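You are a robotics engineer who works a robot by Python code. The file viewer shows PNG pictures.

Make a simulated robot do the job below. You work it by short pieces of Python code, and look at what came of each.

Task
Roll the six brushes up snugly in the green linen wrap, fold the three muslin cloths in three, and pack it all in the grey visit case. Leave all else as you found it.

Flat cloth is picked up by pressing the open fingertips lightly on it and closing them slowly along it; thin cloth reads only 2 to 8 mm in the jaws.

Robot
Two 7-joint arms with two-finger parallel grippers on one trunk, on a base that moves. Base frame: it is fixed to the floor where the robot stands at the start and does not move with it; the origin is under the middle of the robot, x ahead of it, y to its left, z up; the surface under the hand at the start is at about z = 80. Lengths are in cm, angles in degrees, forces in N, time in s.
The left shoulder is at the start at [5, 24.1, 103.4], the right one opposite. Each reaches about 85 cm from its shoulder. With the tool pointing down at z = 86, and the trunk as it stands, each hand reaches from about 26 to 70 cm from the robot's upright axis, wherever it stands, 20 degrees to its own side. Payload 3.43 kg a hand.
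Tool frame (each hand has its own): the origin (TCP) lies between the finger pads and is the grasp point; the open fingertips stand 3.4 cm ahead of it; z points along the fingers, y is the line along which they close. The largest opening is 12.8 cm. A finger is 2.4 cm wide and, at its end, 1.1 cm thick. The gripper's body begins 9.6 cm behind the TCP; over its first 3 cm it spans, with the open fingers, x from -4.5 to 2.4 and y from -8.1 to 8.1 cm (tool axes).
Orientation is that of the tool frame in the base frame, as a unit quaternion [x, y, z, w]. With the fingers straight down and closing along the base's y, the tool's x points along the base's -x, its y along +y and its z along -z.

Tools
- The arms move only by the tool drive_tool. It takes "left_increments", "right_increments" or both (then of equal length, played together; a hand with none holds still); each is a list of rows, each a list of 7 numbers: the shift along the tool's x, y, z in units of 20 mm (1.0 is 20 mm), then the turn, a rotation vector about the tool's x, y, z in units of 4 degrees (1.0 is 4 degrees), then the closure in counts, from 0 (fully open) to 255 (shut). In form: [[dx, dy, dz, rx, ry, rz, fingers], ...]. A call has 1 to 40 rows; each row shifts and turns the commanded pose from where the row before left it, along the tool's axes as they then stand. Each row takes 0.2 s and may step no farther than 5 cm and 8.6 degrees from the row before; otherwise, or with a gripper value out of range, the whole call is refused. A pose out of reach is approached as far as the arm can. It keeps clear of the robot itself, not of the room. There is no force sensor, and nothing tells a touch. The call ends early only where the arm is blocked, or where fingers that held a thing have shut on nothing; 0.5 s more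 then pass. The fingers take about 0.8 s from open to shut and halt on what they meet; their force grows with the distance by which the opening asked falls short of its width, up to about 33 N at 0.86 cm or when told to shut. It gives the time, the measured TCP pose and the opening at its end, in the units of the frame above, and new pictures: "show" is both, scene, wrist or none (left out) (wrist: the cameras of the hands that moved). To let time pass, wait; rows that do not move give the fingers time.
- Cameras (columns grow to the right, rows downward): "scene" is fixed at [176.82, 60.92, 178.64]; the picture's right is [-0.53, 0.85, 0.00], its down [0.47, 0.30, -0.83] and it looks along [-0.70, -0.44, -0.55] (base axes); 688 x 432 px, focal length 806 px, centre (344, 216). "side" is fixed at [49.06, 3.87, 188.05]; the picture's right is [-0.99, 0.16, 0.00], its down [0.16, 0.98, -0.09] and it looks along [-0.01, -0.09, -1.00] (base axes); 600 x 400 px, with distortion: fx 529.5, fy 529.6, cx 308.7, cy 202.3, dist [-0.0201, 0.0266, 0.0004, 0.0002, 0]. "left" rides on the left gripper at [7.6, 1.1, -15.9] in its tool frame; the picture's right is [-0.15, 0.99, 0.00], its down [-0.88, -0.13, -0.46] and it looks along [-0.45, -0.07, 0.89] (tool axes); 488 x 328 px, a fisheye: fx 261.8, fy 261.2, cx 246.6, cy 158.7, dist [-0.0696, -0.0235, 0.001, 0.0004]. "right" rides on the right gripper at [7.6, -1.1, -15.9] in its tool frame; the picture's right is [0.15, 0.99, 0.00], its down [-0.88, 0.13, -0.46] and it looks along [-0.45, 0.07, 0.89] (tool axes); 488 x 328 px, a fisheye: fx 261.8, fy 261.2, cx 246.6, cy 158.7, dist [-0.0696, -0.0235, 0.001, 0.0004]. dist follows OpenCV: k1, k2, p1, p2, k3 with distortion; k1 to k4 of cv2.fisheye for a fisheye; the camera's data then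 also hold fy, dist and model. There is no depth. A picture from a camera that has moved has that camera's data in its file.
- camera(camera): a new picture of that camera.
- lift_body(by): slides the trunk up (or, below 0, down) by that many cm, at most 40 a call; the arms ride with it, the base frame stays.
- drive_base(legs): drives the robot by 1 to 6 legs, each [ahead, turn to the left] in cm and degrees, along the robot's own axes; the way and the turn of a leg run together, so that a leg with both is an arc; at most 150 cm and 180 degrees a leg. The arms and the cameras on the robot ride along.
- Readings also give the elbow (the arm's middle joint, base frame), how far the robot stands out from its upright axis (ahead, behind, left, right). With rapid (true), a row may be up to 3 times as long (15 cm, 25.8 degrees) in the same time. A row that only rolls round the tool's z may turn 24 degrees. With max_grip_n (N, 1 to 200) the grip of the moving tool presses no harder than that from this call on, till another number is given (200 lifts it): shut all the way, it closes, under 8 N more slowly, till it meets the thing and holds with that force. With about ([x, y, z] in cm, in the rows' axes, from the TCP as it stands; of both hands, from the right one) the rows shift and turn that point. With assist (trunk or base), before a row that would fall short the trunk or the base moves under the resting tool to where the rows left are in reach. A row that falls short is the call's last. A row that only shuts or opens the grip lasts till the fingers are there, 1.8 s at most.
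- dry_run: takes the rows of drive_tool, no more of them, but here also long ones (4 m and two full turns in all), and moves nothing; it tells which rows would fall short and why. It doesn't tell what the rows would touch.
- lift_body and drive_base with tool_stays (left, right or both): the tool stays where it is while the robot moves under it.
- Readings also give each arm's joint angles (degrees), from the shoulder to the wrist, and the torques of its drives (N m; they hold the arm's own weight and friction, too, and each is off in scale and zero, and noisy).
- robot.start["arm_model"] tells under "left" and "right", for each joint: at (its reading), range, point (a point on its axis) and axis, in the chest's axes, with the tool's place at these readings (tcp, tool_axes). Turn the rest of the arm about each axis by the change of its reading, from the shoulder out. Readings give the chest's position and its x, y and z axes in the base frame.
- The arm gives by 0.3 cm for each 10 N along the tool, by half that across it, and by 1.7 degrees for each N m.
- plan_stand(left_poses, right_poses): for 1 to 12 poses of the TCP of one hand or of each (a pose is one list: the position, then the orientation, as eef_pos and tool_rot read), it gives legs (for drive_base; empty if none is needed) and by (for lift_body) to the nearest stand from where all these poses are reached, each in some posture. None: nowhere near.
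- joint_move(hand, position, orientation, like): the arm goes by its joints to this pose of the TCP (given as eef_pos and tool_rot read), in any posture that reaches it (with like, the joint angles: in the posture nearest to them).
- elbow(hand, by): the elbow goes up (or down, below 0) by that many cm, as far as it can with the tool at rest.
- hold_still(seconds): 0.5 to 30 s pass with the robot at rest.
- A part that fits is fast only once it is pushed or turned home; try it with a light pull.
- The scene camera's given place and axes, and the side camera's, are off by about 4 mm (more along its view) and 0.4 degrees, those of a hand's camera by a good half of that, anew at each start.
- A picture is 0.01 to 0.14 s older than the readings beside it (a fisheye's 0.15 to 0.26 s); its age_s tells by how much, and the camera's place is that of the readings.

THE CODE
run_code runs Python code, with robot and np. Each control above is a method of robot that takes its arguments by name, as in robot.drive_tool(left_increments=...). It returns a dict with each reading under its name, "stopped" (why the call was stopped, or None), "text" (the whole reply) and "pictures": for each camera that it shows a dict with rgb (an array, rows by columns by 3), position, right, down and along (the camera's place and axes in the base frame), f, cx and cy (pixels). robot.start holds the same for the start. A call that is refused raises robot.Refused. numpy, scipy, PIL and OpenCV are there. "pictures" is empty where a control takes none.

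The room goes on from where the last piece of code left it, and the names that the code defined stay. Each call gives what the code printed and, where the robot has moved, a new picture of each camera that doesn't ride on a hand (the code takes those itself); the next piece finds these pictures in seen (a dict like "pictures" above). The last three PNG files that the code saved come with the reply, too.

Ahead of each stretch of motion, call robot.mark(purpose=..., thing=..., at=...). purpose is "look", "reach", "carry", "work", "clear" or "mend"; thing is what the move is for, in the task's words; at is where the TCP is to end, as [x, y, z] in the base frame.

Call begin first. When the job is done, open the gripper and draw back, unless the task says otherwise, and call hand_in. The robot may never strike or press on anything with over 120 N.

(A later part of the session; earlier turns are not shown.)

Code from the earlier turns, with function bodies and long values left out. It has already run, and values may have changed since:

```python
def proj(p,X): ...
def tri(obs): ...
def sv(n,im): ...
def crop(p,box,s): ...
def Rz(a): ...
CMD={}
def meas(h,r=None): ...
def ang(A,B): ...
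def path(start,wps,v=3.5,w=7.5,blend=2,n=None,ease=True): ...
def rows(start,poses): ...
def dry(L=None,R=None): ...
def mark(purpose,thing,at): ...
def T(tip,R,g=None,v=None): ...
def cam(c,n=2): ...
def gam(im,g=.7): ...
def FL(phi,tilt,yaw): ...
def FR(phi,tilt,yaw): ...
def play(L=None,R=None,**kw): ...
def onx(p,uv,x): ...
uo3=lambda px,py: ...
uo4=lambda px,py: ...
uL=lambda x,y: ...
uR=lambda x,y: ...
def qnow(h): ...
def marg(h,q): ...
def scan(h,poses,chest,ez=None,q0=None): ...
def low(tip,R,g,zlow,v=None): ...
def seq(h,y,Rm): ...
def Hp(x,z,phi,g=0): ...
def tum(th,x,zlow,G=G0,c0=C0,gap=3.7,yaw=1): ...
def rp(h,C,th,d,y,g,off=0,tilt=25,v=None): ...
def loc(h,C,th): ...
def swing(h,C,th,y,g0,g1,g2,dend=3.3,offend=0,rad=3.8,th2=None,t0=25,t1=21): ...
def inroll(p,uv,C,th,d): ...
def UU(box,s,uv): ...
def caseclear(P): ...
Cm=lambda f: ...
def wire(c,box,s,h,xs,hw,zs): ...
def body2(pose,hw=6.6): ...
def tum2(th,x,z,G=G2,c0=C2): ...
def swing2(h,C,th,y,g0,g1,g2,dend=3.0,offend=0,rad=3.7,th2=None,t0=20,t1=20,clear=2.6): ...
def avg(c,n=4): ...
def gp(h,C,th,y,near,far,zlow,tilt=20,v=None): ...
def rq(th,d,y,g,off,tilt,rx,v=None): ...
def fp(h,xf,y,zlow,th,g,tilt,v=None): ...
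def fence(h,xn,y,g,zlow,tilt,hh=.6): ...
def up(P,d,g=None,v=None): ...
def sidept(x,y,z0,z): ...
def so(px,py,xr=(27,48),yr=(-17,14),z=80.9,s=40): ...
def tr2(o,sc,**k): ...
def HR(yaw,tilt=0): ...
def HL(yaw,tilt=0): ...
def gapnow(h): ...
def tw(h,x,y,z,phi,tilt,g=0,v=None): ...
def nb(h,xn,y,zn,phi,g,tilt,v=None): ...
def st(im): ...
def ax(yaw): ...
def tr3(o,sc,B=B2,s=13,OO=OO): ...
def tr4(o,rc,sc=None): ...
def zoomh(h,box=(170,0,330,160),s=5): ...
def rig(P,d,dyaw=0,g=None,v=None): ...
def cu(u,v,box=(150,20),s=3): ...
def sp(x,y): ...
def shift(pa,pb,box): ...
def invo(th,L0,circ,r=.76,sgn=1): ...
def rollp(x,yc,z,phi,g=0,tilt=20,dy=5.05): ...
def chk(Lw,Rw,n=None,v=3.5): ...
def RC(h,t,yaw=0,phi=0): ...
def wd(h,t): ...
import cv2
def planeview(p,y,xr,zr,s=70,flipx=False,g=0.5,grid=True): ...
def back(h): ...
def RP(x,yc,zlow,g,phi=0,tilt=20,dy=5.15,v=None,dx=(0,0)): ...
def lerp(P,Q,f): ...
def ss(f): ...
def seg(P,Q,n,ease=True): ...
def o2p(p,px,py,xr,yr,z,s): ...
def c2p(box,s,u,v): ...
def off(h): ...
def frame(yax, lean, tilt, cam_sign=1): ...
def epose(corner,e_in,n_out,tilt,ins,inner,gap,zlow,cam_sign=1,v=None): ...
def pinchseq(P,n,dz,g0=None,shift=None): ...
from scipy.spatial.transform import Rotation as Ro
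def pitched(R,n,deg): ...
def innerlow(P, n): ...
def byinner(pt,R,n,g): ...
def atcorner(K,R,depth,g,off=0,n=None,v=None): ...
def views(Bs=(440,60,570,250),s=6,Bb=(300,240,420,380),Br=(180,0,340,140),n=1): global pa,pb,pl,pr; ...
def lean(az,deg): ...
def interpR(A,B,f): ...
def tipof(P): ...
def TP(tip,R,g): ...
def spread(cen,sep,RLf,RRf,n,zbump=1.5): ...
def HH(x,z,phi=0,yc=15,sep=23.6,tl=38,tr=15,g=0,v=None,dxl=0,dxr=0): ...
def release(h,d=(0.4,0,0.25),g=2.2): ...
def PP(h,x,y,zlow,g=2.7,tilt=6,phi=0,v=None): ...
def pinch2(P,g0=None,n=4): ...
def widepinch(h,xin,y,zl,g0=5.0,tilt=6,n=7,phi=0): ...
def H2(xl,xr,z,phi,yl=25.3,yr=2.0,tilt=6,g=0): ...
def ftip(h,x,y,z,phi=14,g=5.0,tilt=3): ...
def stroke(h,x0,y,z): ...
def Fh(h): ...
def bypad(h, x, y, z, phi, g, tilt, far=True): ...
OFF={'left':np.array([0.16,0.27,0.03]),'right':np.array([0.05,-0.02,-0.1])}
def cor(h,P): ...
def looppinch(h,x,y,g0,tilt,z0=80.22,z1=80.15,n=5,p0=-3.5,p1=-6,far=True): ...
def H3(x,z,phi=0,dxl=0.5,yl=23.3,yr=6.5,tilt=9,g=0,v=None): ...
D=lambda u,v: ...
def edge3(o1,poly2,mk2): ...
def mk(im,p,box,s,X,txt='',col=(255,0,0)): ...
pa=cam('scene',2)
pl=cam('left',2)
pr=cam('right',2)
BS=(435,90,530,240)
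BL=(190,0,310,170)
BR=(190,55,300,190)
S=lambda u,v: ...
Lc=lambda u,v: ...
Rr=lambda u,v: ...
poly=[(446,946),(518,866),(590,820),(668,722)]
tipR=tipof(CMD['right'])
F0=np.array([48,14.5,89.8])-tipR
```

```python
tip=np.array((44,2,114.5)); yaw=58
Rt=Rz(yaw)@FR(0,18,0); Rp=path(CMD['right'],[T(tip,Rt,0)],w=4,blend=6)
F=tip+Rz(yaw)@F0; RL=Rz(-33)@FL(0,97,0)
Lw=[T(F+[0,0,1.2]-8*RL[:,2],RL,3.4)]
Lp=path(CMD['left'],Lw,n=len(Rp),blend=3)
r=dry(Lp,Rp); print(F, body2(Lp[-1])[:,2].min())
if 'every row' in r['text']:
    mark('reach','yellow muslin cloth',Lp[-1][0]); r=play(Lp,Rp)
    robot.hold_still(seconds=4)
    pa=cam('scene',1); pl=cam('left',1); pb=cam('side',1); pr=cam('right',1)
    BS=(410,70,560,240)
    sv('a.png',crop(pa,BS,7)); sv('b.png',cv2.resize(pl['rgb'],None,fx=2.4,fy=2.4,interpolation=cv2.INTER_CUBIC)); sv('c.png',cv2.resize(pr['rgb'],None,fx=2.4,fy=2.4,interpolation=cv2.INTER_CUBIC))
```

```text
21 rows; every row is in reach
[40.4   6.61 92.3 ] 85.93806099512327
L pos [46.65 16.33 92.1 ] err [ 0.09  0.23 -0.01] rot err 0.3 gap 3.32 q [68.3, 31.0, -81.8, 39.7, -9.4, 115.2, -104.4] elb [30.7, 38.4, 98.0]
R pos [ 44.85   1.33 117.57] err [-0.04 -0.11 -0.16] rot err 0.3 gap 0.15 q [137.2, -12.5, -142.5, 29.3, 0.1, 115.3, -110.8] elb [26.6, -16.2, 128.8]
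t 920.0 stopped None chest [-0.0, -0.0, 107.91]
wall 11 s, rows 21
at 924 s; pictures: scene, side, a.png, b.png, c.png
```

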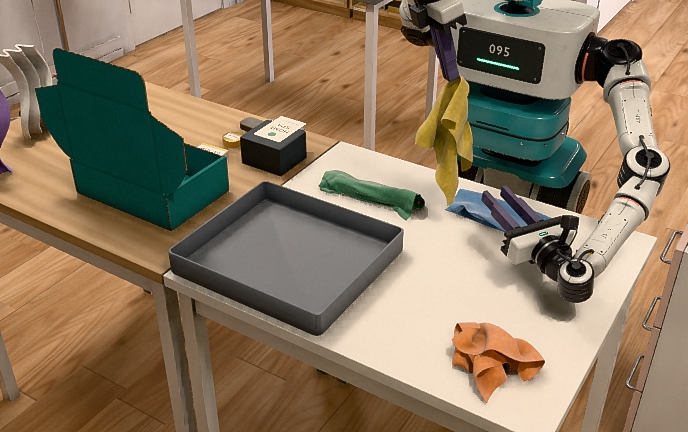

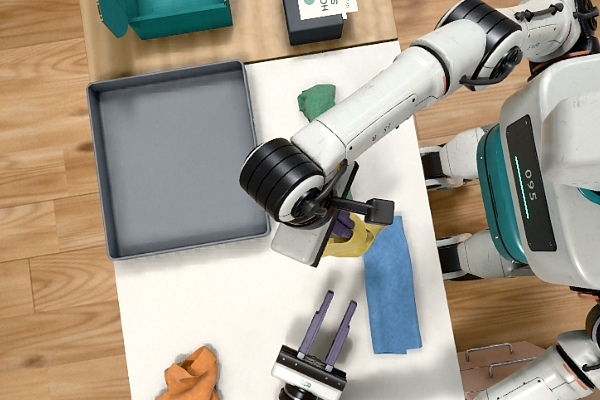

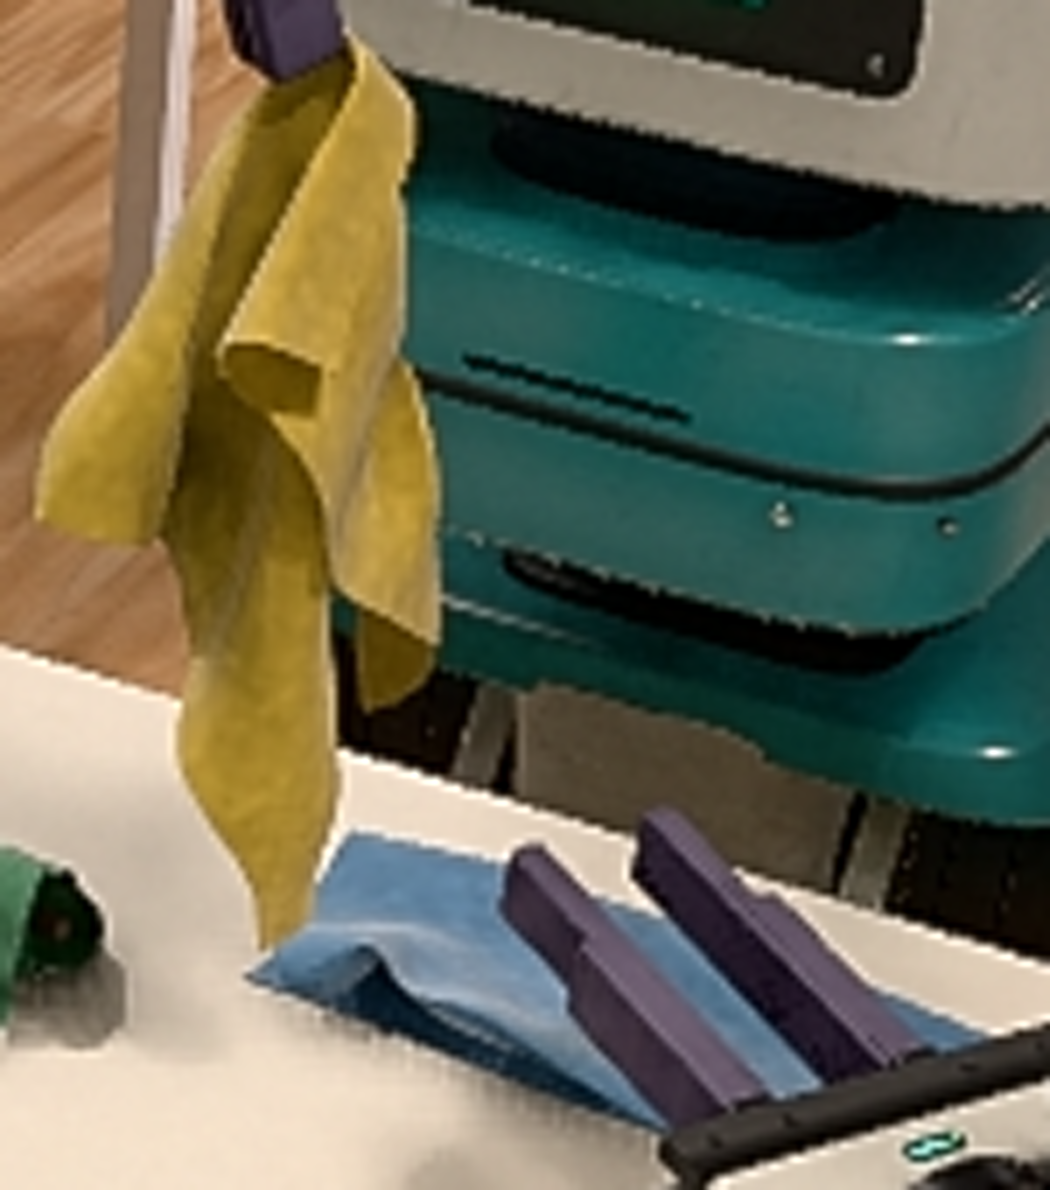

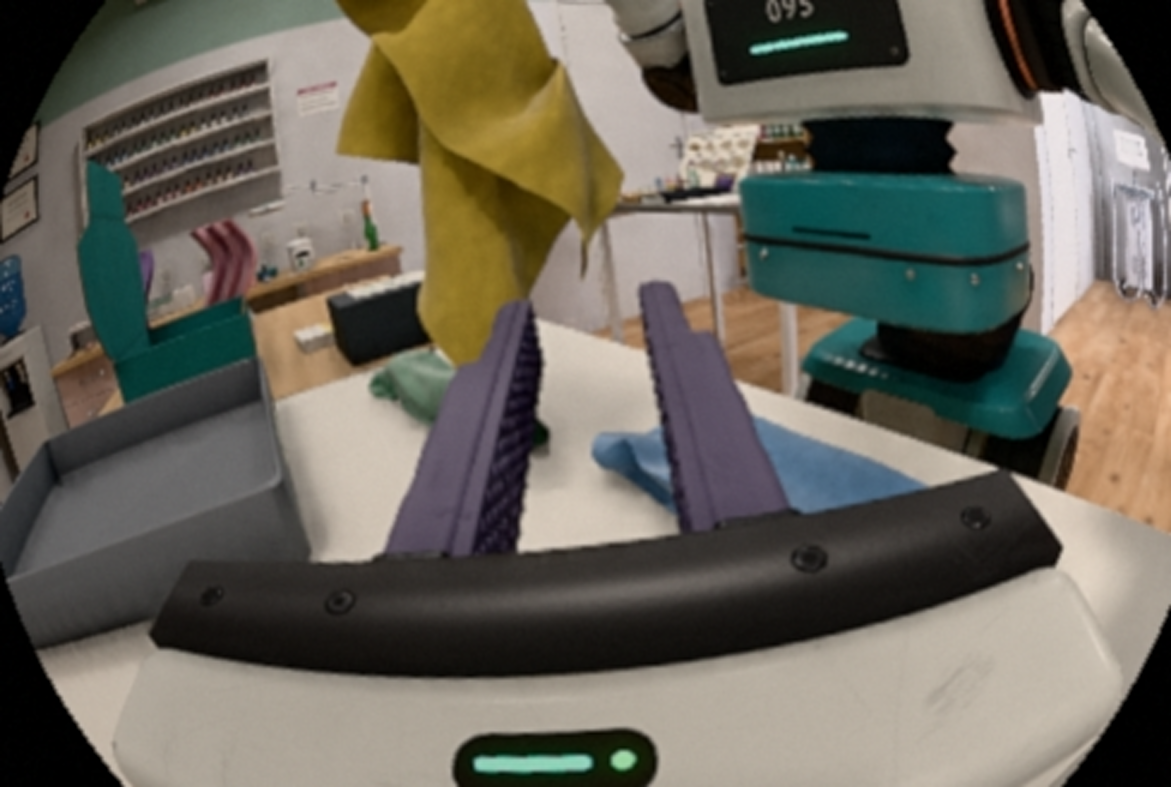

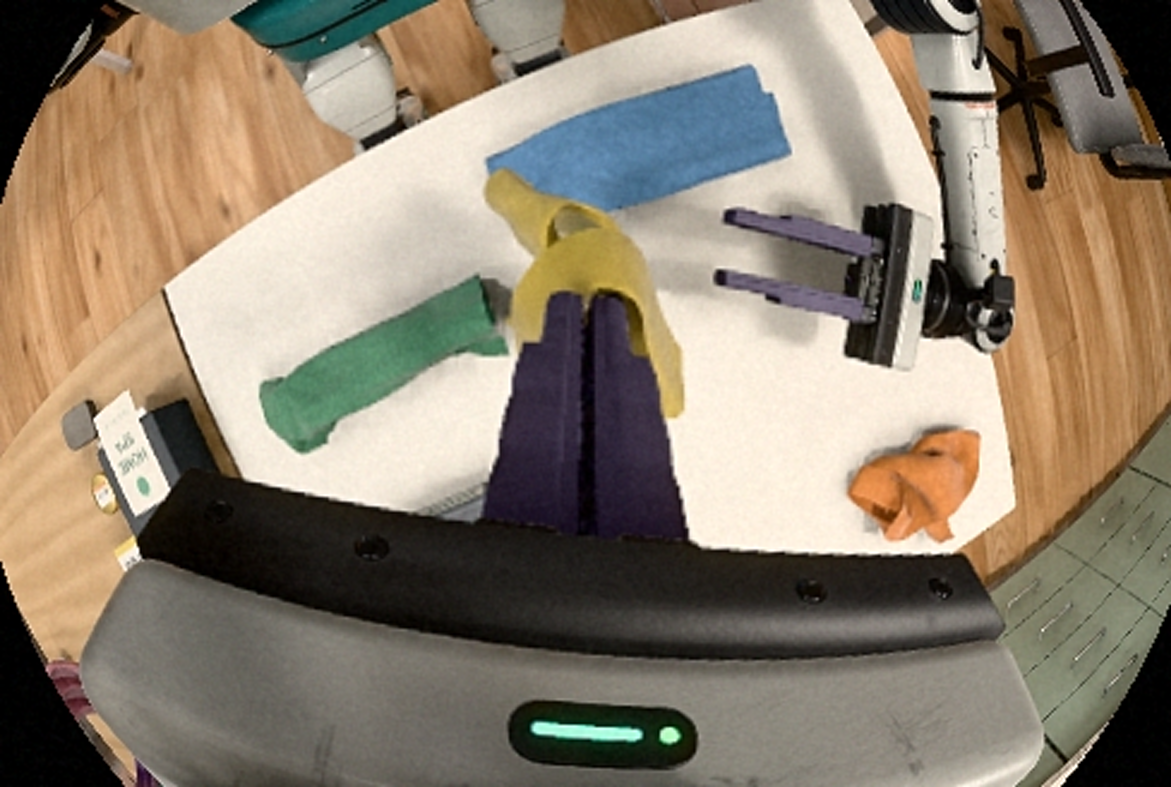

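```python
def ymask(im):
    h=cv2.cvtColor(im,cv2.COLOR_RGB2HSV); return (h[...,0]>20)&(h[...,0]<34)&(h[...,1]>140)&(h[...,2]>60)
ims=[]
BL=(215,65,275,130)
for i in range(4):
    pl=cam('left',1); ims.append(gam(crop(pl,BL,6),.8))
pa=cam('scene',1); pl=cam('left',1); pb=cam('side',1)
BS=(440,135,490,195)
sv('a.png',gam(crop(pa,BS,16),.8)); sv('b.png',gam(crop(pl,BL,15),.8)); sv('c.png',np.hstack(ims))
```

```text
at 924 s; pictures: a.png, b.png, c.png
```

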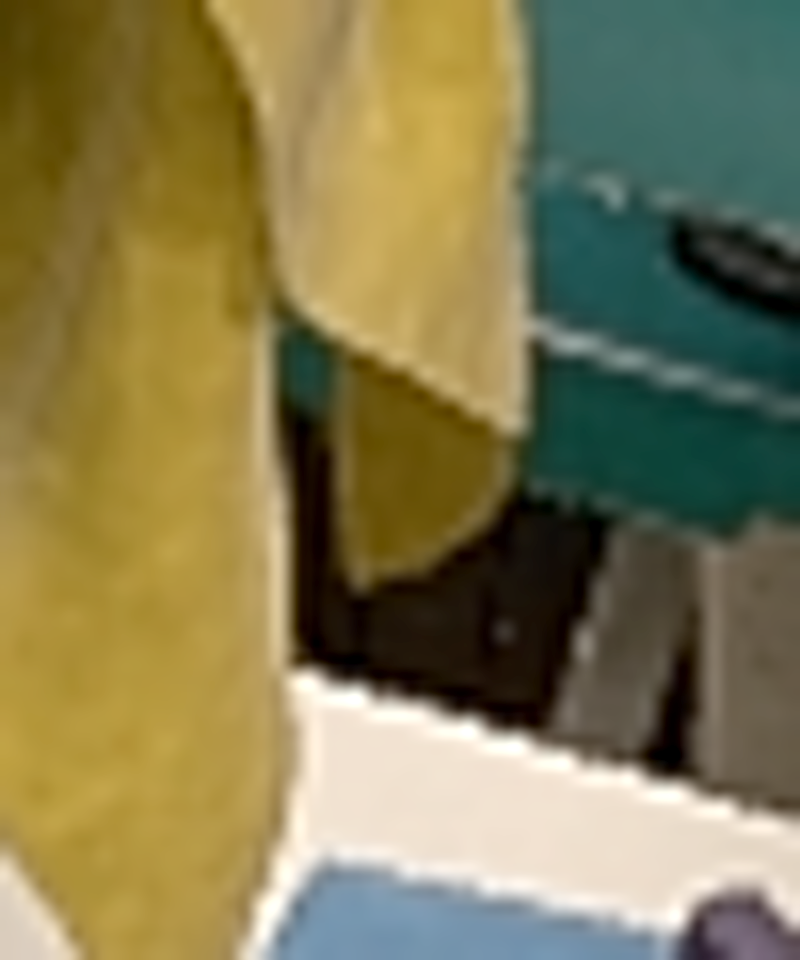

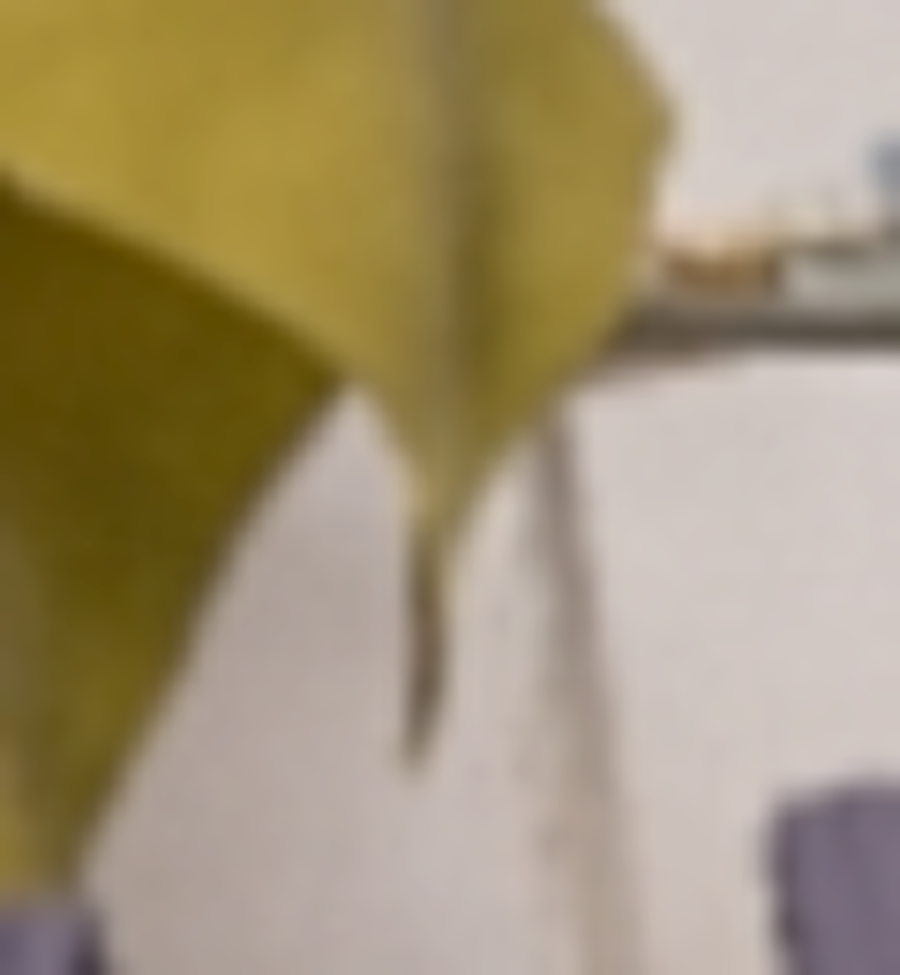

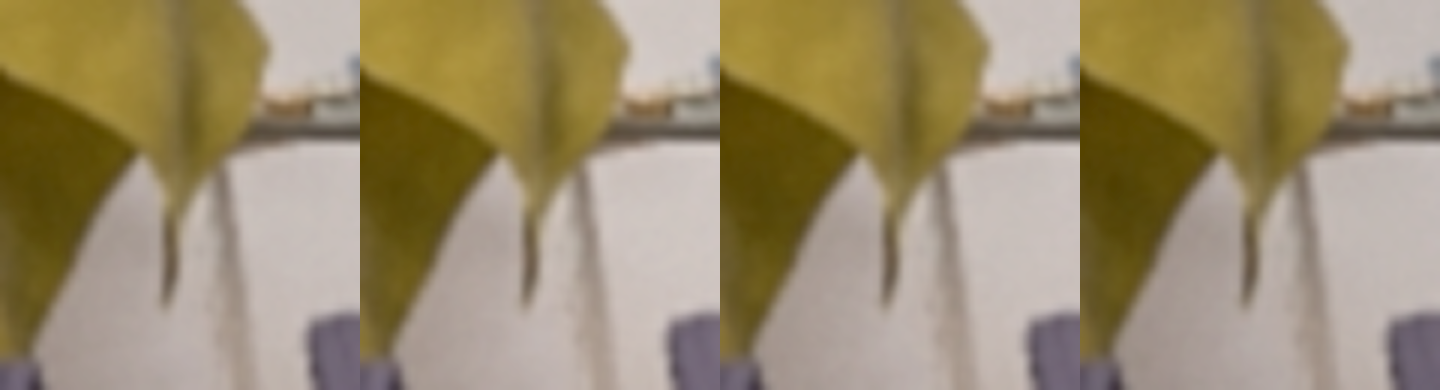

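```python
S=lambda u,v:(pa,c2p(BS,16,u,v)); Lc=lambda u,v:(pl,c2p(BL,15,u,v))
print('F',tri([S(360,590),Lc(415,770)])); print('alt',tri([S(515,435),Lc(415,770)]))
poly=[(360,590),(430,565),(490,520),(515,470),(515,435),(400,370),(285,300),(265,150)]
for uv in [(425,650),(420,520),(390,430),(345,370),(200,265),(20,185)]: print(uv,edge3(Lc(*uv),poly,S))
poly=[(360,590),(342,500),(340,420),(345,350)]
for uv in [(445,620),(470,510),(530,420),(620,320)]: print('G',uv,edge3(Lc(*uv),poly,S))
print(tipof(CMD['left']),CMD['left'][1])
```

```text
F (array([39.7 ,  4.44, 92.01]), [0.03, 0.03])
alt (array([39.66,  5.88, 93.37]), [1.32, 1.32])
(425, 650) (0.0, array([40.18,  5.76, 93.18]), array([445.  , 553.75]))
(420, 520) (0.0, array([40.5 ,  6.53, 94.27]), array([496.25, 507.5 ]))
(390, 430) (0.01, array([40.8 ,  6.83, 94.99]), array([511.88, 476.25]))
(345, 370) (0.0, array([41.17,  6.98, 95.5 ]), array([515.  , 456.88]))
(200, 265) (0.0, array([42.41,  7.45, 96.46]), array([515.  , 442.29]))
(20, 185) (0.0, array([43.92,  8.06, 97.23]), array([515. , 452.5]))
G (445, 620) (0.0, array([38.71,  3.6 , 93.01]), array([341.33, 473.33]))
G (470, 510) (0.0, array([38.1 ,  3.25, 93.81]), array([341.88, 393.75]))
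G (530, 420) (0.2, array([37.42,  3.05, 94.29]), array([345., 350.]))
G (620, 320) (0.76, array([36.92,  3.17, 94.6 ]), array([345., 350.]))
[44.72 13.27 92.53] [[ 0.07 -0.84 -0.54]
 [ 0.1   0.54 -0.83]
 [ 0.99 -0.    0.12]]
at 924 s; pictures: none, as the robot has not moved
```

```python
for j in robot.start['arm_model']['left']['joints'] if 'joints' in robot.start['arm_model']['left'] else []: print(j['range'])
print(robot.start['arm_model']['left'].keys())
F=np.array([39.7,4.44,92.0])
for dz in (0,6,10):
  for yaw in (-33,-20):
    for t in (110,120,130):
        RL=Rz(yaw)@FL(0,t,0)
        Lp=path(CMD['left'],[T(F+[0,0,1-dz]-4*RL[:,2],RL,3.4),T(F+[0,0,1-dz]+1*RL[:,2],RL,3.4)])
        a=robot.dry_run(left_increments=rows(CMD['left'],Lp))['text']
        print(dz,yaw,t,a[:200])
```

```text
dict_keys(['at', 'range', 'point', 'axis', 'slides', 'tcp', 'tool_axes'])
0 -33 110 every row is in reach
0 -33 120 every row is in reach
0 -33 130 every row is in reach
0 -20 110 every row is in reach
0 -20 120 every row is in reach
0 -20 130 every row is in reach
6 -33 110 every row is in reach
6 -33 120 left hand would fall short: row 3, 4 (row 3: joint 6 at its end (1 is at the shoulder); short by 3.0 cm and 6.0 degrees; another posture of the arm reaches the last pose; with assist the robot looks f
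6 -33 130 left hand would fall short: row 2, 3, 4, 5 (row 2: joint 6 at its end (1 is at the shoulder); short by 0.8 cm and 2.0 degrees; another posture of the arm reaches the last pose; with assist the robot l
6 -20 110 every row is in reach
6 -20 120 every row is in reach
6 -20 130 every row is in reach
10 -33 110 left hand would fall short: row 3, 4, 5 (row 3: joint 6 at its end (1 is at the shoulder); short by 1.1 cm and 1.0 degrees; another posture of the arm reaches the last pose; with assist the robot look
10 -33 120 left hand would fall short: row 2, 3, 4, 5 (row 2: joint 6 at its end (1 is at the shoulder); short by 0.9 cm and 2.0 degrees; the last pose is in reach with the trunk moved by -10.0 cm; with assist t
10 -33 130 left hand would fall short: row 2, 3, 4, 5 (row 2: joint 6 at its end (1 is at the shoulder); short by 1.9 cm and 4.0 degrees; the last pose is in reach with the trunk moved by -10.0 cm; with assist t
10 -20 110 every row is in reach
10 -20 120 every row is in reach
10 -20 130 left hand would fall short: row 5, 6 (row 5: joint 6 at its end (1 is at the shoulder); short by 1.4 cm and 3.0 degrees; another posture of the arm reaches the last pose; with assist the robot looks f
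at 924 s; pictures: scene, side
```

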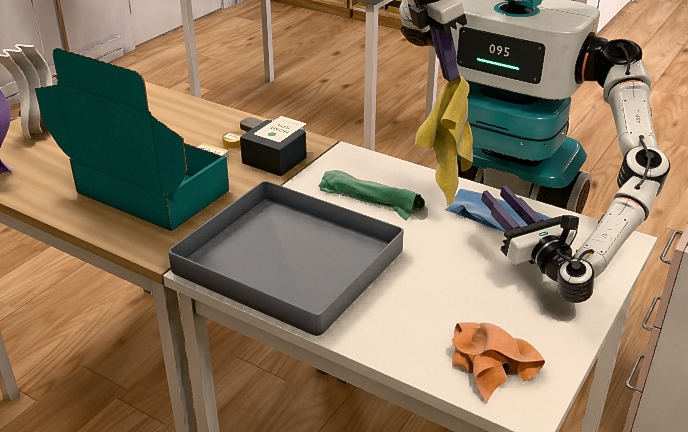

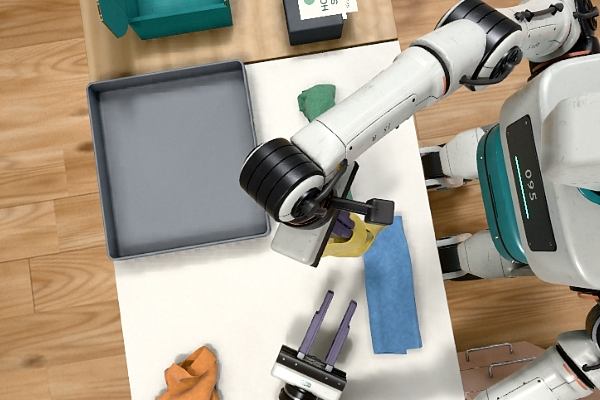

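```python
am=robot.start['arm_model']['left']
print(np.round(am['point'],1)); print(np.round(am['axis'],2)); print(am['range'],am['tcp'],am['tool_axes'])
A=np.array(am['tool_axes']); 
for i in (4,5,6): print(i,A@(np.array(am['point'][i])-np.array(am['tcp'])))
for yaw,t in [(-33,135),(-30,135),(-30,140),(-25,140)]:
    RL=Rz(yaw)@FL(0,t,0)
    Lp=path(CMD['left'],[T(F+[0,0,0.5]-4*RL[:,2],RL,3.4),T(F+[0,0,0.5]+2*RL[:,2],RL,3.4)])
    print(yaw,t,robot.dry_run(left_increments=rows(CMD['left'],Lp))['text'][:200])
```

```text
[[ 5.  17.7  0. ]
 [ 5.  24.1  0. ]
 [11.  29.   5.2]
 [26.2 38.6 17.4]
 [33.4 32.4 19.9]
 [46.1 16.7 22.8]
 [46.1 16.7 17.2]]
[[ 0.   -1.    0.  ]
 [-0.65  0.    0.76]
 [-0.65 -0.52 -0.56]
 [ 0.5   0.26 -0.83]
 [-0.62  0.77 -0.14]
 [ 0.78  0.63 -0.  ]
 [ 0.    0.    1.  ]]
[[-66.0, 170.0], [-23.0, 147.0], [-147.0, 147.0], [2.0, 144.0], [-164.0, 164.0], [-115.0, 115.0], [-172.0, 172.0]] [46.11, 16.71, -0.85] [[-1.0, -0.0006, 0.0001], [-0.0006, 1.0, -0.0002], [-0.0001, -0.0002, -1.0]]
4 [ 12.7   15.7  -20.73]
5 [  0.     0.01 -23.6 ]
6 [  0.     0.01 -18.1 ]
-33 135 left hand would fall short: row 4, 5 (row 4: joint 6 at its end (1 is at the shoulder); short by 1.9 cm and 7.0 degrees; another posture of the arm reaches the last pose; with assist the robot looks f
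-30 135 every row is in reach
-30 140 left hand would fall short: row 6 (row 6: joint 6 at its end (1 is at the shoulder); short by 1.6 cm and 7.0 degrees; another posture of the arm reaches the last pose; with assist the robot looks for 
-25 140 every row is in reach
at 924 s; pictures: scene, side
```

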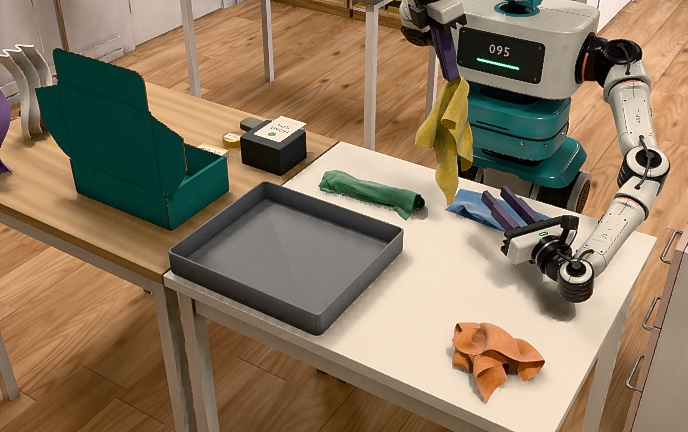

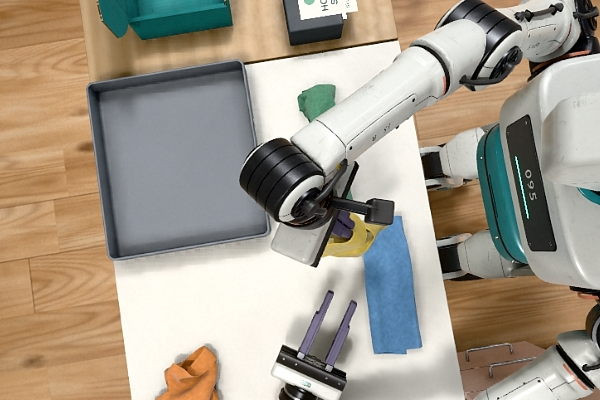

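```python
mark('reach','yellow muslin cloth',F+[2,3,15])
z0=meas('right')[0].copy(); c0={h:CMD[h] for h in CMD}
r=robot.lift_body(by=17); print(r['text'][:600])
```

```text
time_s: 926.3
left_eef_pos: [46.69, 16.32, 107.19]
left_tool_rot: [0.319, -0.581, 0.356, 0.659]
left_finger_gap: 3.32
left_joint angles: [68.3, 31.0, -81.9, 39.6, -9.4, 115.2, -104.4]
left_joint torques: [16.06, 2.85, 5.53, 1.25, 0.99, 0.4, -0.03]
left_elbow: [30.8, 38.4, 113.1]
right_eef_pos: [44.83, 1.31, 132.69]
right_tool_rot: [0.274, 0.949, 0.046, -0.15]
right_finger_gap: 0.15
right_joint angles: [137.1, -12.2, -141.5, 29.6, -0.7, 115.3, -110.5]
right_joint torques: [13.57, 4.34, 1.89, -5.64, 0.28, 0.32, 0.0]
right_elbow: [26.6, -16.3, 144.0]
right hand out of reach, approached as far as 
at 926 s; pictures: scene, side
```

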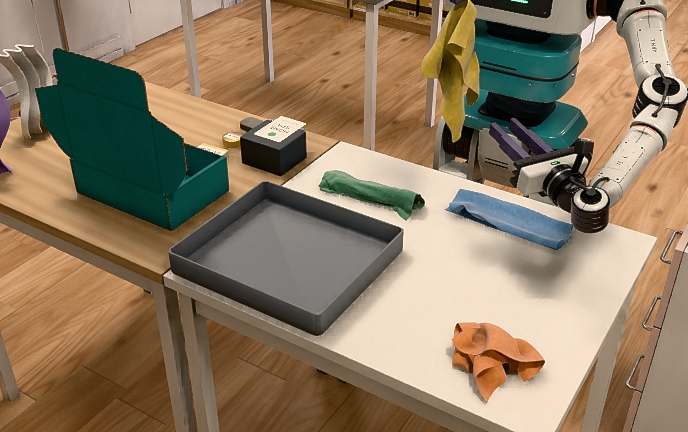

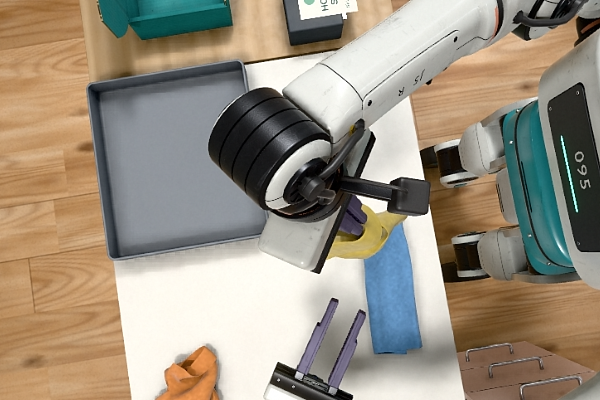

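```python
print(r['text'][600:]); ST=r
def resync():
    for h in ('left','right'):
        p,R=meas(h); CMD[h]=(p-OFF[h],R,CMD[h][2])
resync()
F=np.array([39.7,4.44,107.1])
RL=Rz(-31)@FL(0,127,0); hd=RL[:,2]*[1,1,0]; hd/=np.linalg.norm(hd)
# final tip: 2.2 along the fingers past the corner, pad centre 0.9 to the cloth's side of it
Gt=F+2.3*RL[:,2]+0.75*RL[:,0]
P1=cor('left',T(Gt-5.5*hd-[0,0,1.0],RL,3.2))
Lp=path(CMD['left'],[P1],v=2,w=6,blend=3); r=dry(Lp); print(Gt,P1[0]-23.6*RL[:,2])
if 'every row' in r['text']:
    mark('reach','yellow muslin cloth',P1[0]); r=play(Lp)
    pa=cam('scene',1); pl=cam('left',1)
    u=proj(pl,F); BL=(int(u[0])-40,int(u[1])-45,int(u[0])+40,int(u[1])+35); im=gam(crop(pl,BL,12),.8).copy(); mk(im,pl,BL,12,F,'F'); sv('b.png',im)
    u=proj(pa,F); BS=(int(u[0])-30,int(u[1])-30,int(u[0])+40,int(u[1])+35); im=gam(crop(pa,BS,14),.8).copy(); mk(im,pa,BS,14,F,'F'); sv('a.png',im)
```

```text
the arm can: row 1
trunk travel left (down, up): [-40.1, 0.0]
robot x, y, heading: [-0.2, -0.03, 0.1]
stands out: [65.0, 28.0, 44.0, 30.0]
chest position: [0.02, 0.01, 123.02]
chest axes: [[1.0, 0.0, -0.0002], [0.0, 1.0, 0.0], [0.0002, 0.0, 1.0]]
8 rows; every row is in reach
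[ 38.99   3.25 109.08] [52.76 26.18 91.8 ]
L pos [ 43.19  10.36 106.09] err [0.13 0.34 0.08] rot err 0.5 gap 3.32 q [51.0, 25.5, -74.5, 48.5, 6.6, 110.3, -106.4] elb [27.7, 35.7, 105.3]
R pos [ 44.81   1.32 132.7 ] err [ 0.03 -0.01 -0.09] rot err 0.1 gap 0.15 q [137.1, -12.3, -141.5, 29.4, -0.7, 115.4, -110.5] elb [26.6, -16.3, 143.9]
t 929.2 stopped None chest [0.0, -0.0, 123.03]
wall 4 s, rows 8
at 929 s; pictures: scene, side, b.png, a.png
```

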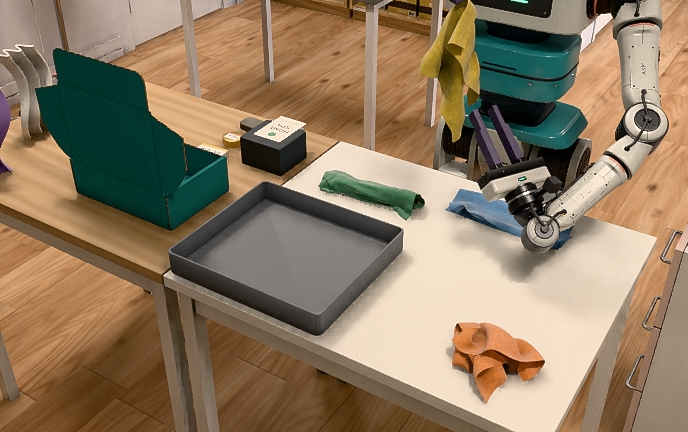

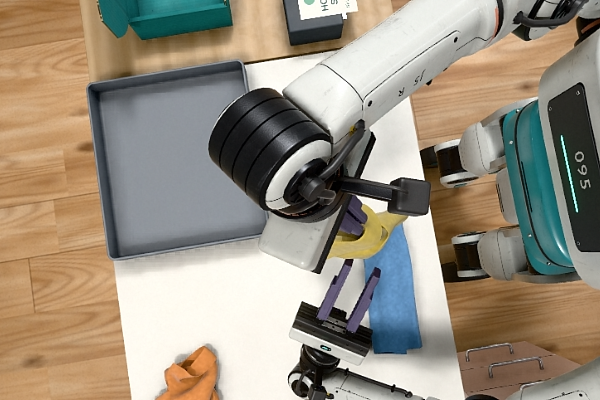

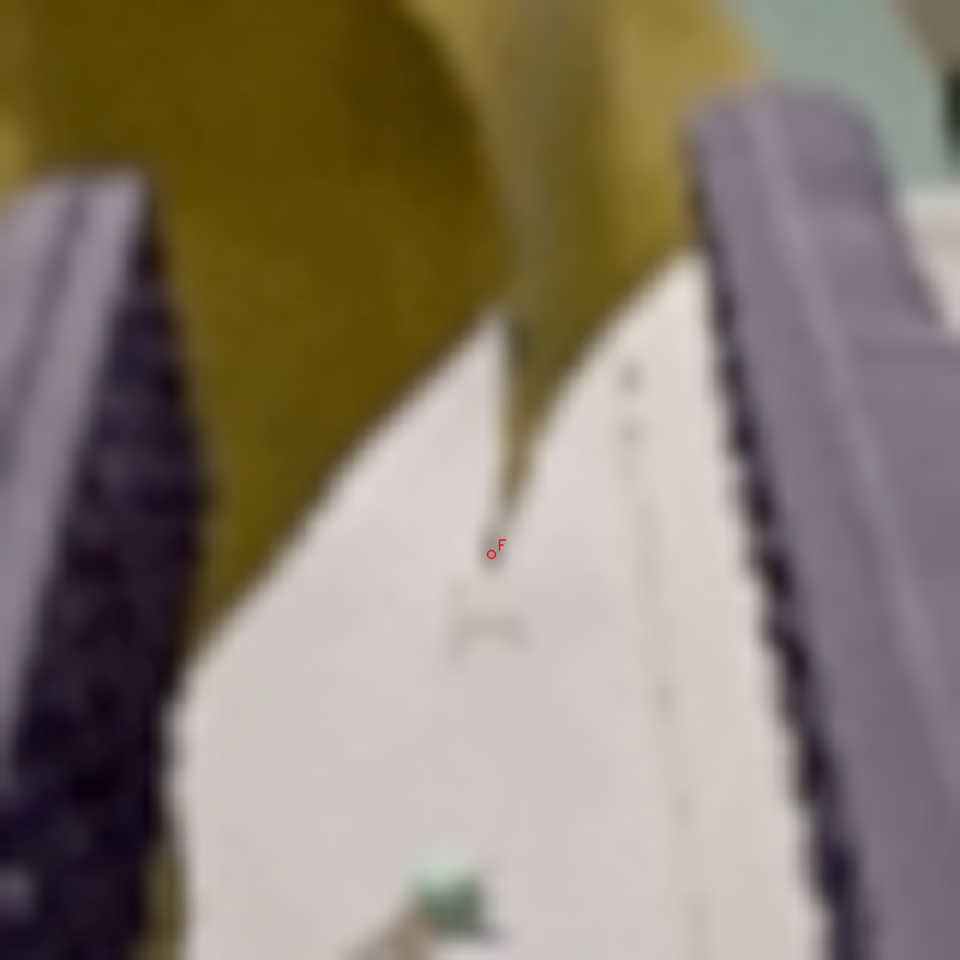

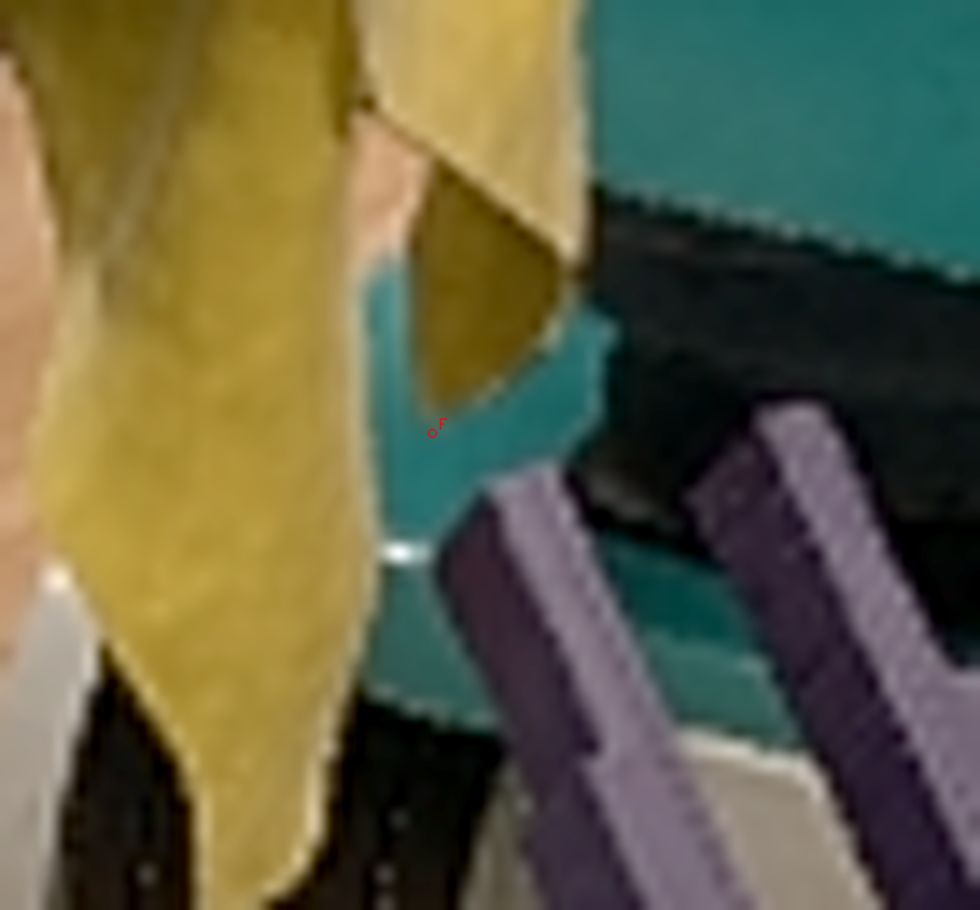

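```python
F=np.array([39.7,4.44,107.2]); Gt=F+2.2*RL[:,2]+0.75*RL[:,0]+0.2*RL[:,1]
Pg=cor('left',T(Gt,RL,3.2)); Pm=cor('left',T(Gt-2.6*RL[:,2],RL,3.2))
Lp=path(CMD['left'],[Pm,Pg],v=1.6); Lp+=pinch2(Pg,n=3)
r=dry(Lp)
if 'every row' in r['text']:
    mark('reach','yellow muslin cloth',Pg[0]); r=play(Lp)
    pa=cam('scene',1); pl=cam('left',1)
    sv('a.png',gam(crop(pa,(410,0,530,170),7),.8)); sv('b.png',gam(crop(pl,(170,40,320,190),7),.8))
```

```text
12 rows; every row is in reach
L pos [ 40.19   5.77 107.15] err [0.1  0.29 0.1 ] rot err 0.5 gap 0.19 q [49.5, 27.8, -76.4, 62.8, 6.5, 98.9, -110.2] elb [26.9, 36.9, 105.0]
R pos [ 44.81   1.31 132.71] err [ 0.03 -0.02 -0.08] rot err 0.1 gap 0.15 q [137.0, -12.3, -141.5, 29.2, -0.7, 115.6, -110.5] elb [26.6, -16.3, 143.9]
t 932.4 stopped None chest [0.0, -0.0, 122.98]
wall 7 s, rows 12
at 932 s; pictures: scene, side, a.png, b.png
```

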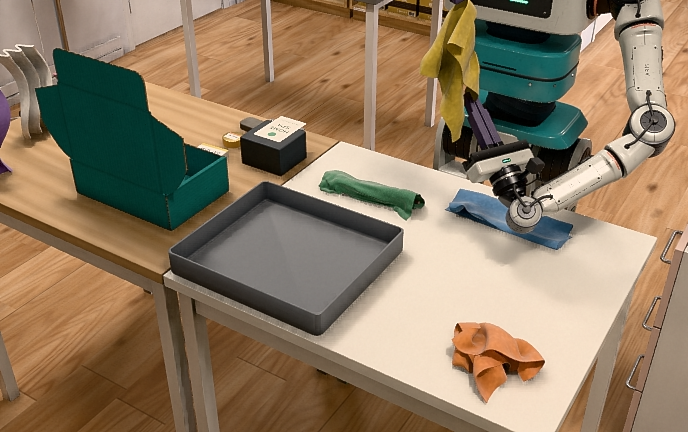

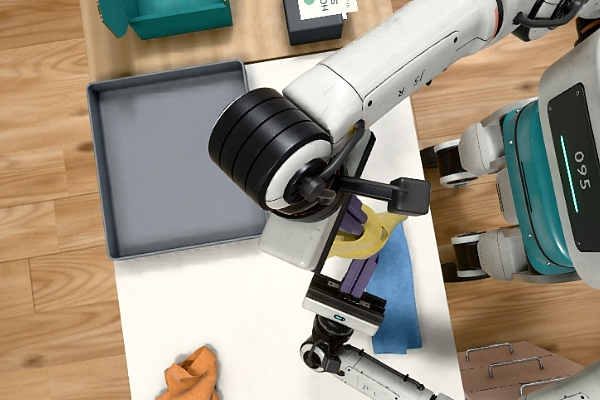

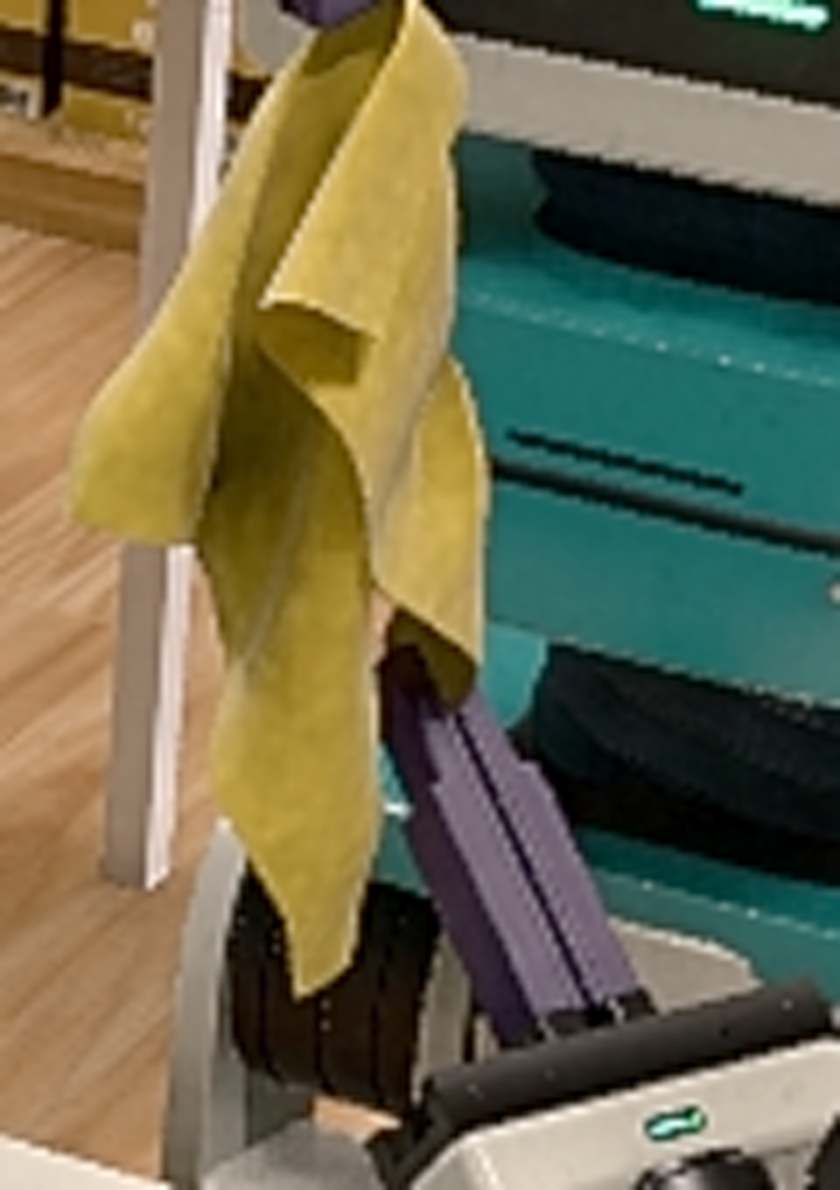

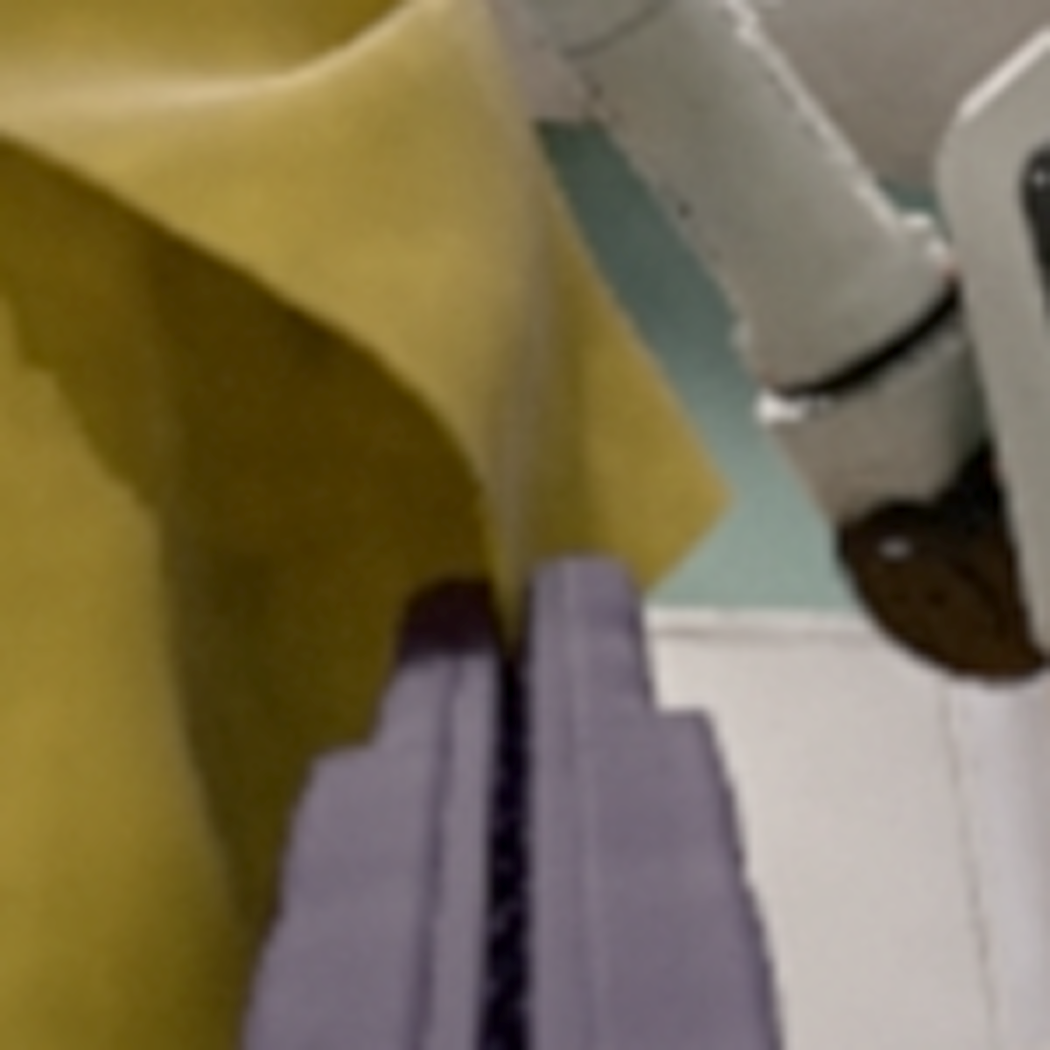

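```python
def swing(c1,d1,s1,RL1,RR1,n,gl=0,gr=0,sfun=None):
    L0,R0=CMD['left'],CMD['right']; a,b=tipof(L0),tipof(R0)
    c0=(a+b)/2; d0=a-b; s0=np.linalg.norm(d0); d0/=s0; d1=np.array(d1,float); d1/=np.linalg.norm(d1)
    ax=np.cross(d0,d1); an=np.arctan2(np.linalg.norm(ax),d0@d1); ax/=np.linalg.norm(ax)
    Lp=[];Rp=[]
    for i in range(1,n+1):
        u=i/n; f=0.6*ss(u)+0.4*u
        c=c0+(np.array(c1)-c0)*f; d=Ro.from_rotvec(ax*an*f).as_matrix()@d0
        s=s0+(s1-s0)*(f if sfun is None else sfun(f))
        Lp.append(TP(c+d*s/2,interpR(L0[1],RL1,f),gl)); Rp.append(TP(c-d*s/2,interpR(R0[1],RR1,f),gr))
    return Lp,Rp
print(tipof(CMD['left']),tipof(CMD['right']))
Lp,Rp=swing((44,12,118),(0,1,0),23.6,FL(0,25,0),FR(0,62,0),22,sfun=lambda f:f**2)
print(max(ang(Lp[i][1],Lp[i+1][1]) for i in range(len(Lp)-1)))
r=dry(Lp,Rp)
```

```text
[ 38.7    3.15 109.09] [ 43.9    1.91 129.56]
6.212531376019816
22 rows; every row is in reach
at 932 s; pictures: scene, side
```

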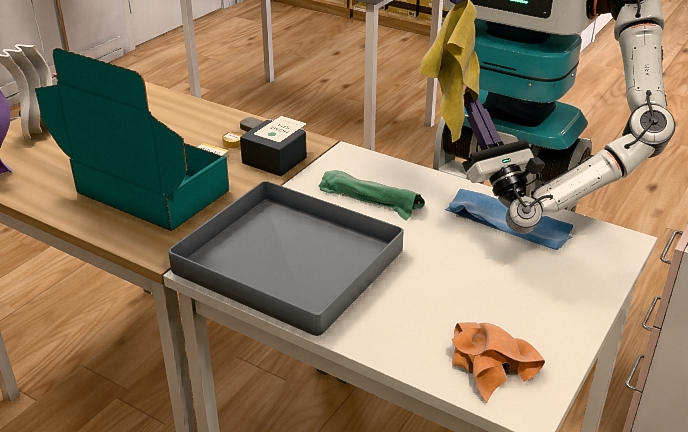

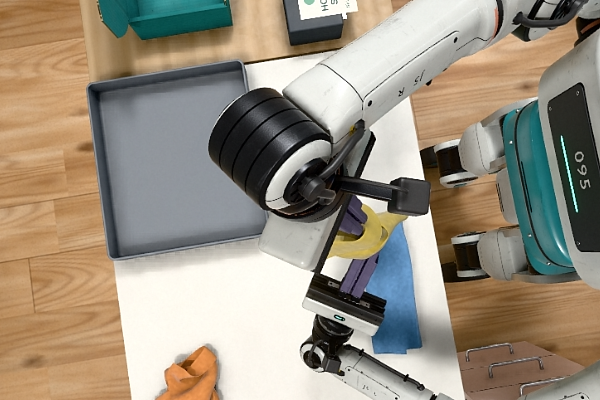

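```python
mark('work','yellow muslin cloth',Lp[-1][0]); r=play(Lp,Rp)
pa=cam('scene',1); pl=cam('left',1); pr=cam('right',1)
sv('a.png',gam(crop(pa,(400,20,600,230),5),.8)); sv('b.png',np.vstack([cv2.resize(p['rgb'],None,fx=2,fy=2,interpolation=cv2.INTER_CUBIC) for p in (pl,pr)]))
```

```text
L pos [ 44.07  25.5  121.24] err [0.07 0.26 0.16] rot err 0.4 gap 0.19 q [109.5, 59.6, -80.1, 92.5, -58.0, 99.7, -47.5] elb [21.3, 49.8, 129.1]
R pos [ 44.04  -2.84 119.51] err [ 0.04 -0.04 -0.09] rot err 0.4 gap 0.17 q [128.9, 45.1, -126.2, 106.2, -4.8, 40.6, -76.0] elb [23.7, -44.9, 136.5]
t 937.3 stopped None chest [0.0, -0.0, 122.96]
wall 12 s, rows 22
at 938 s; pictures: scene, side, a.png, b.png
```

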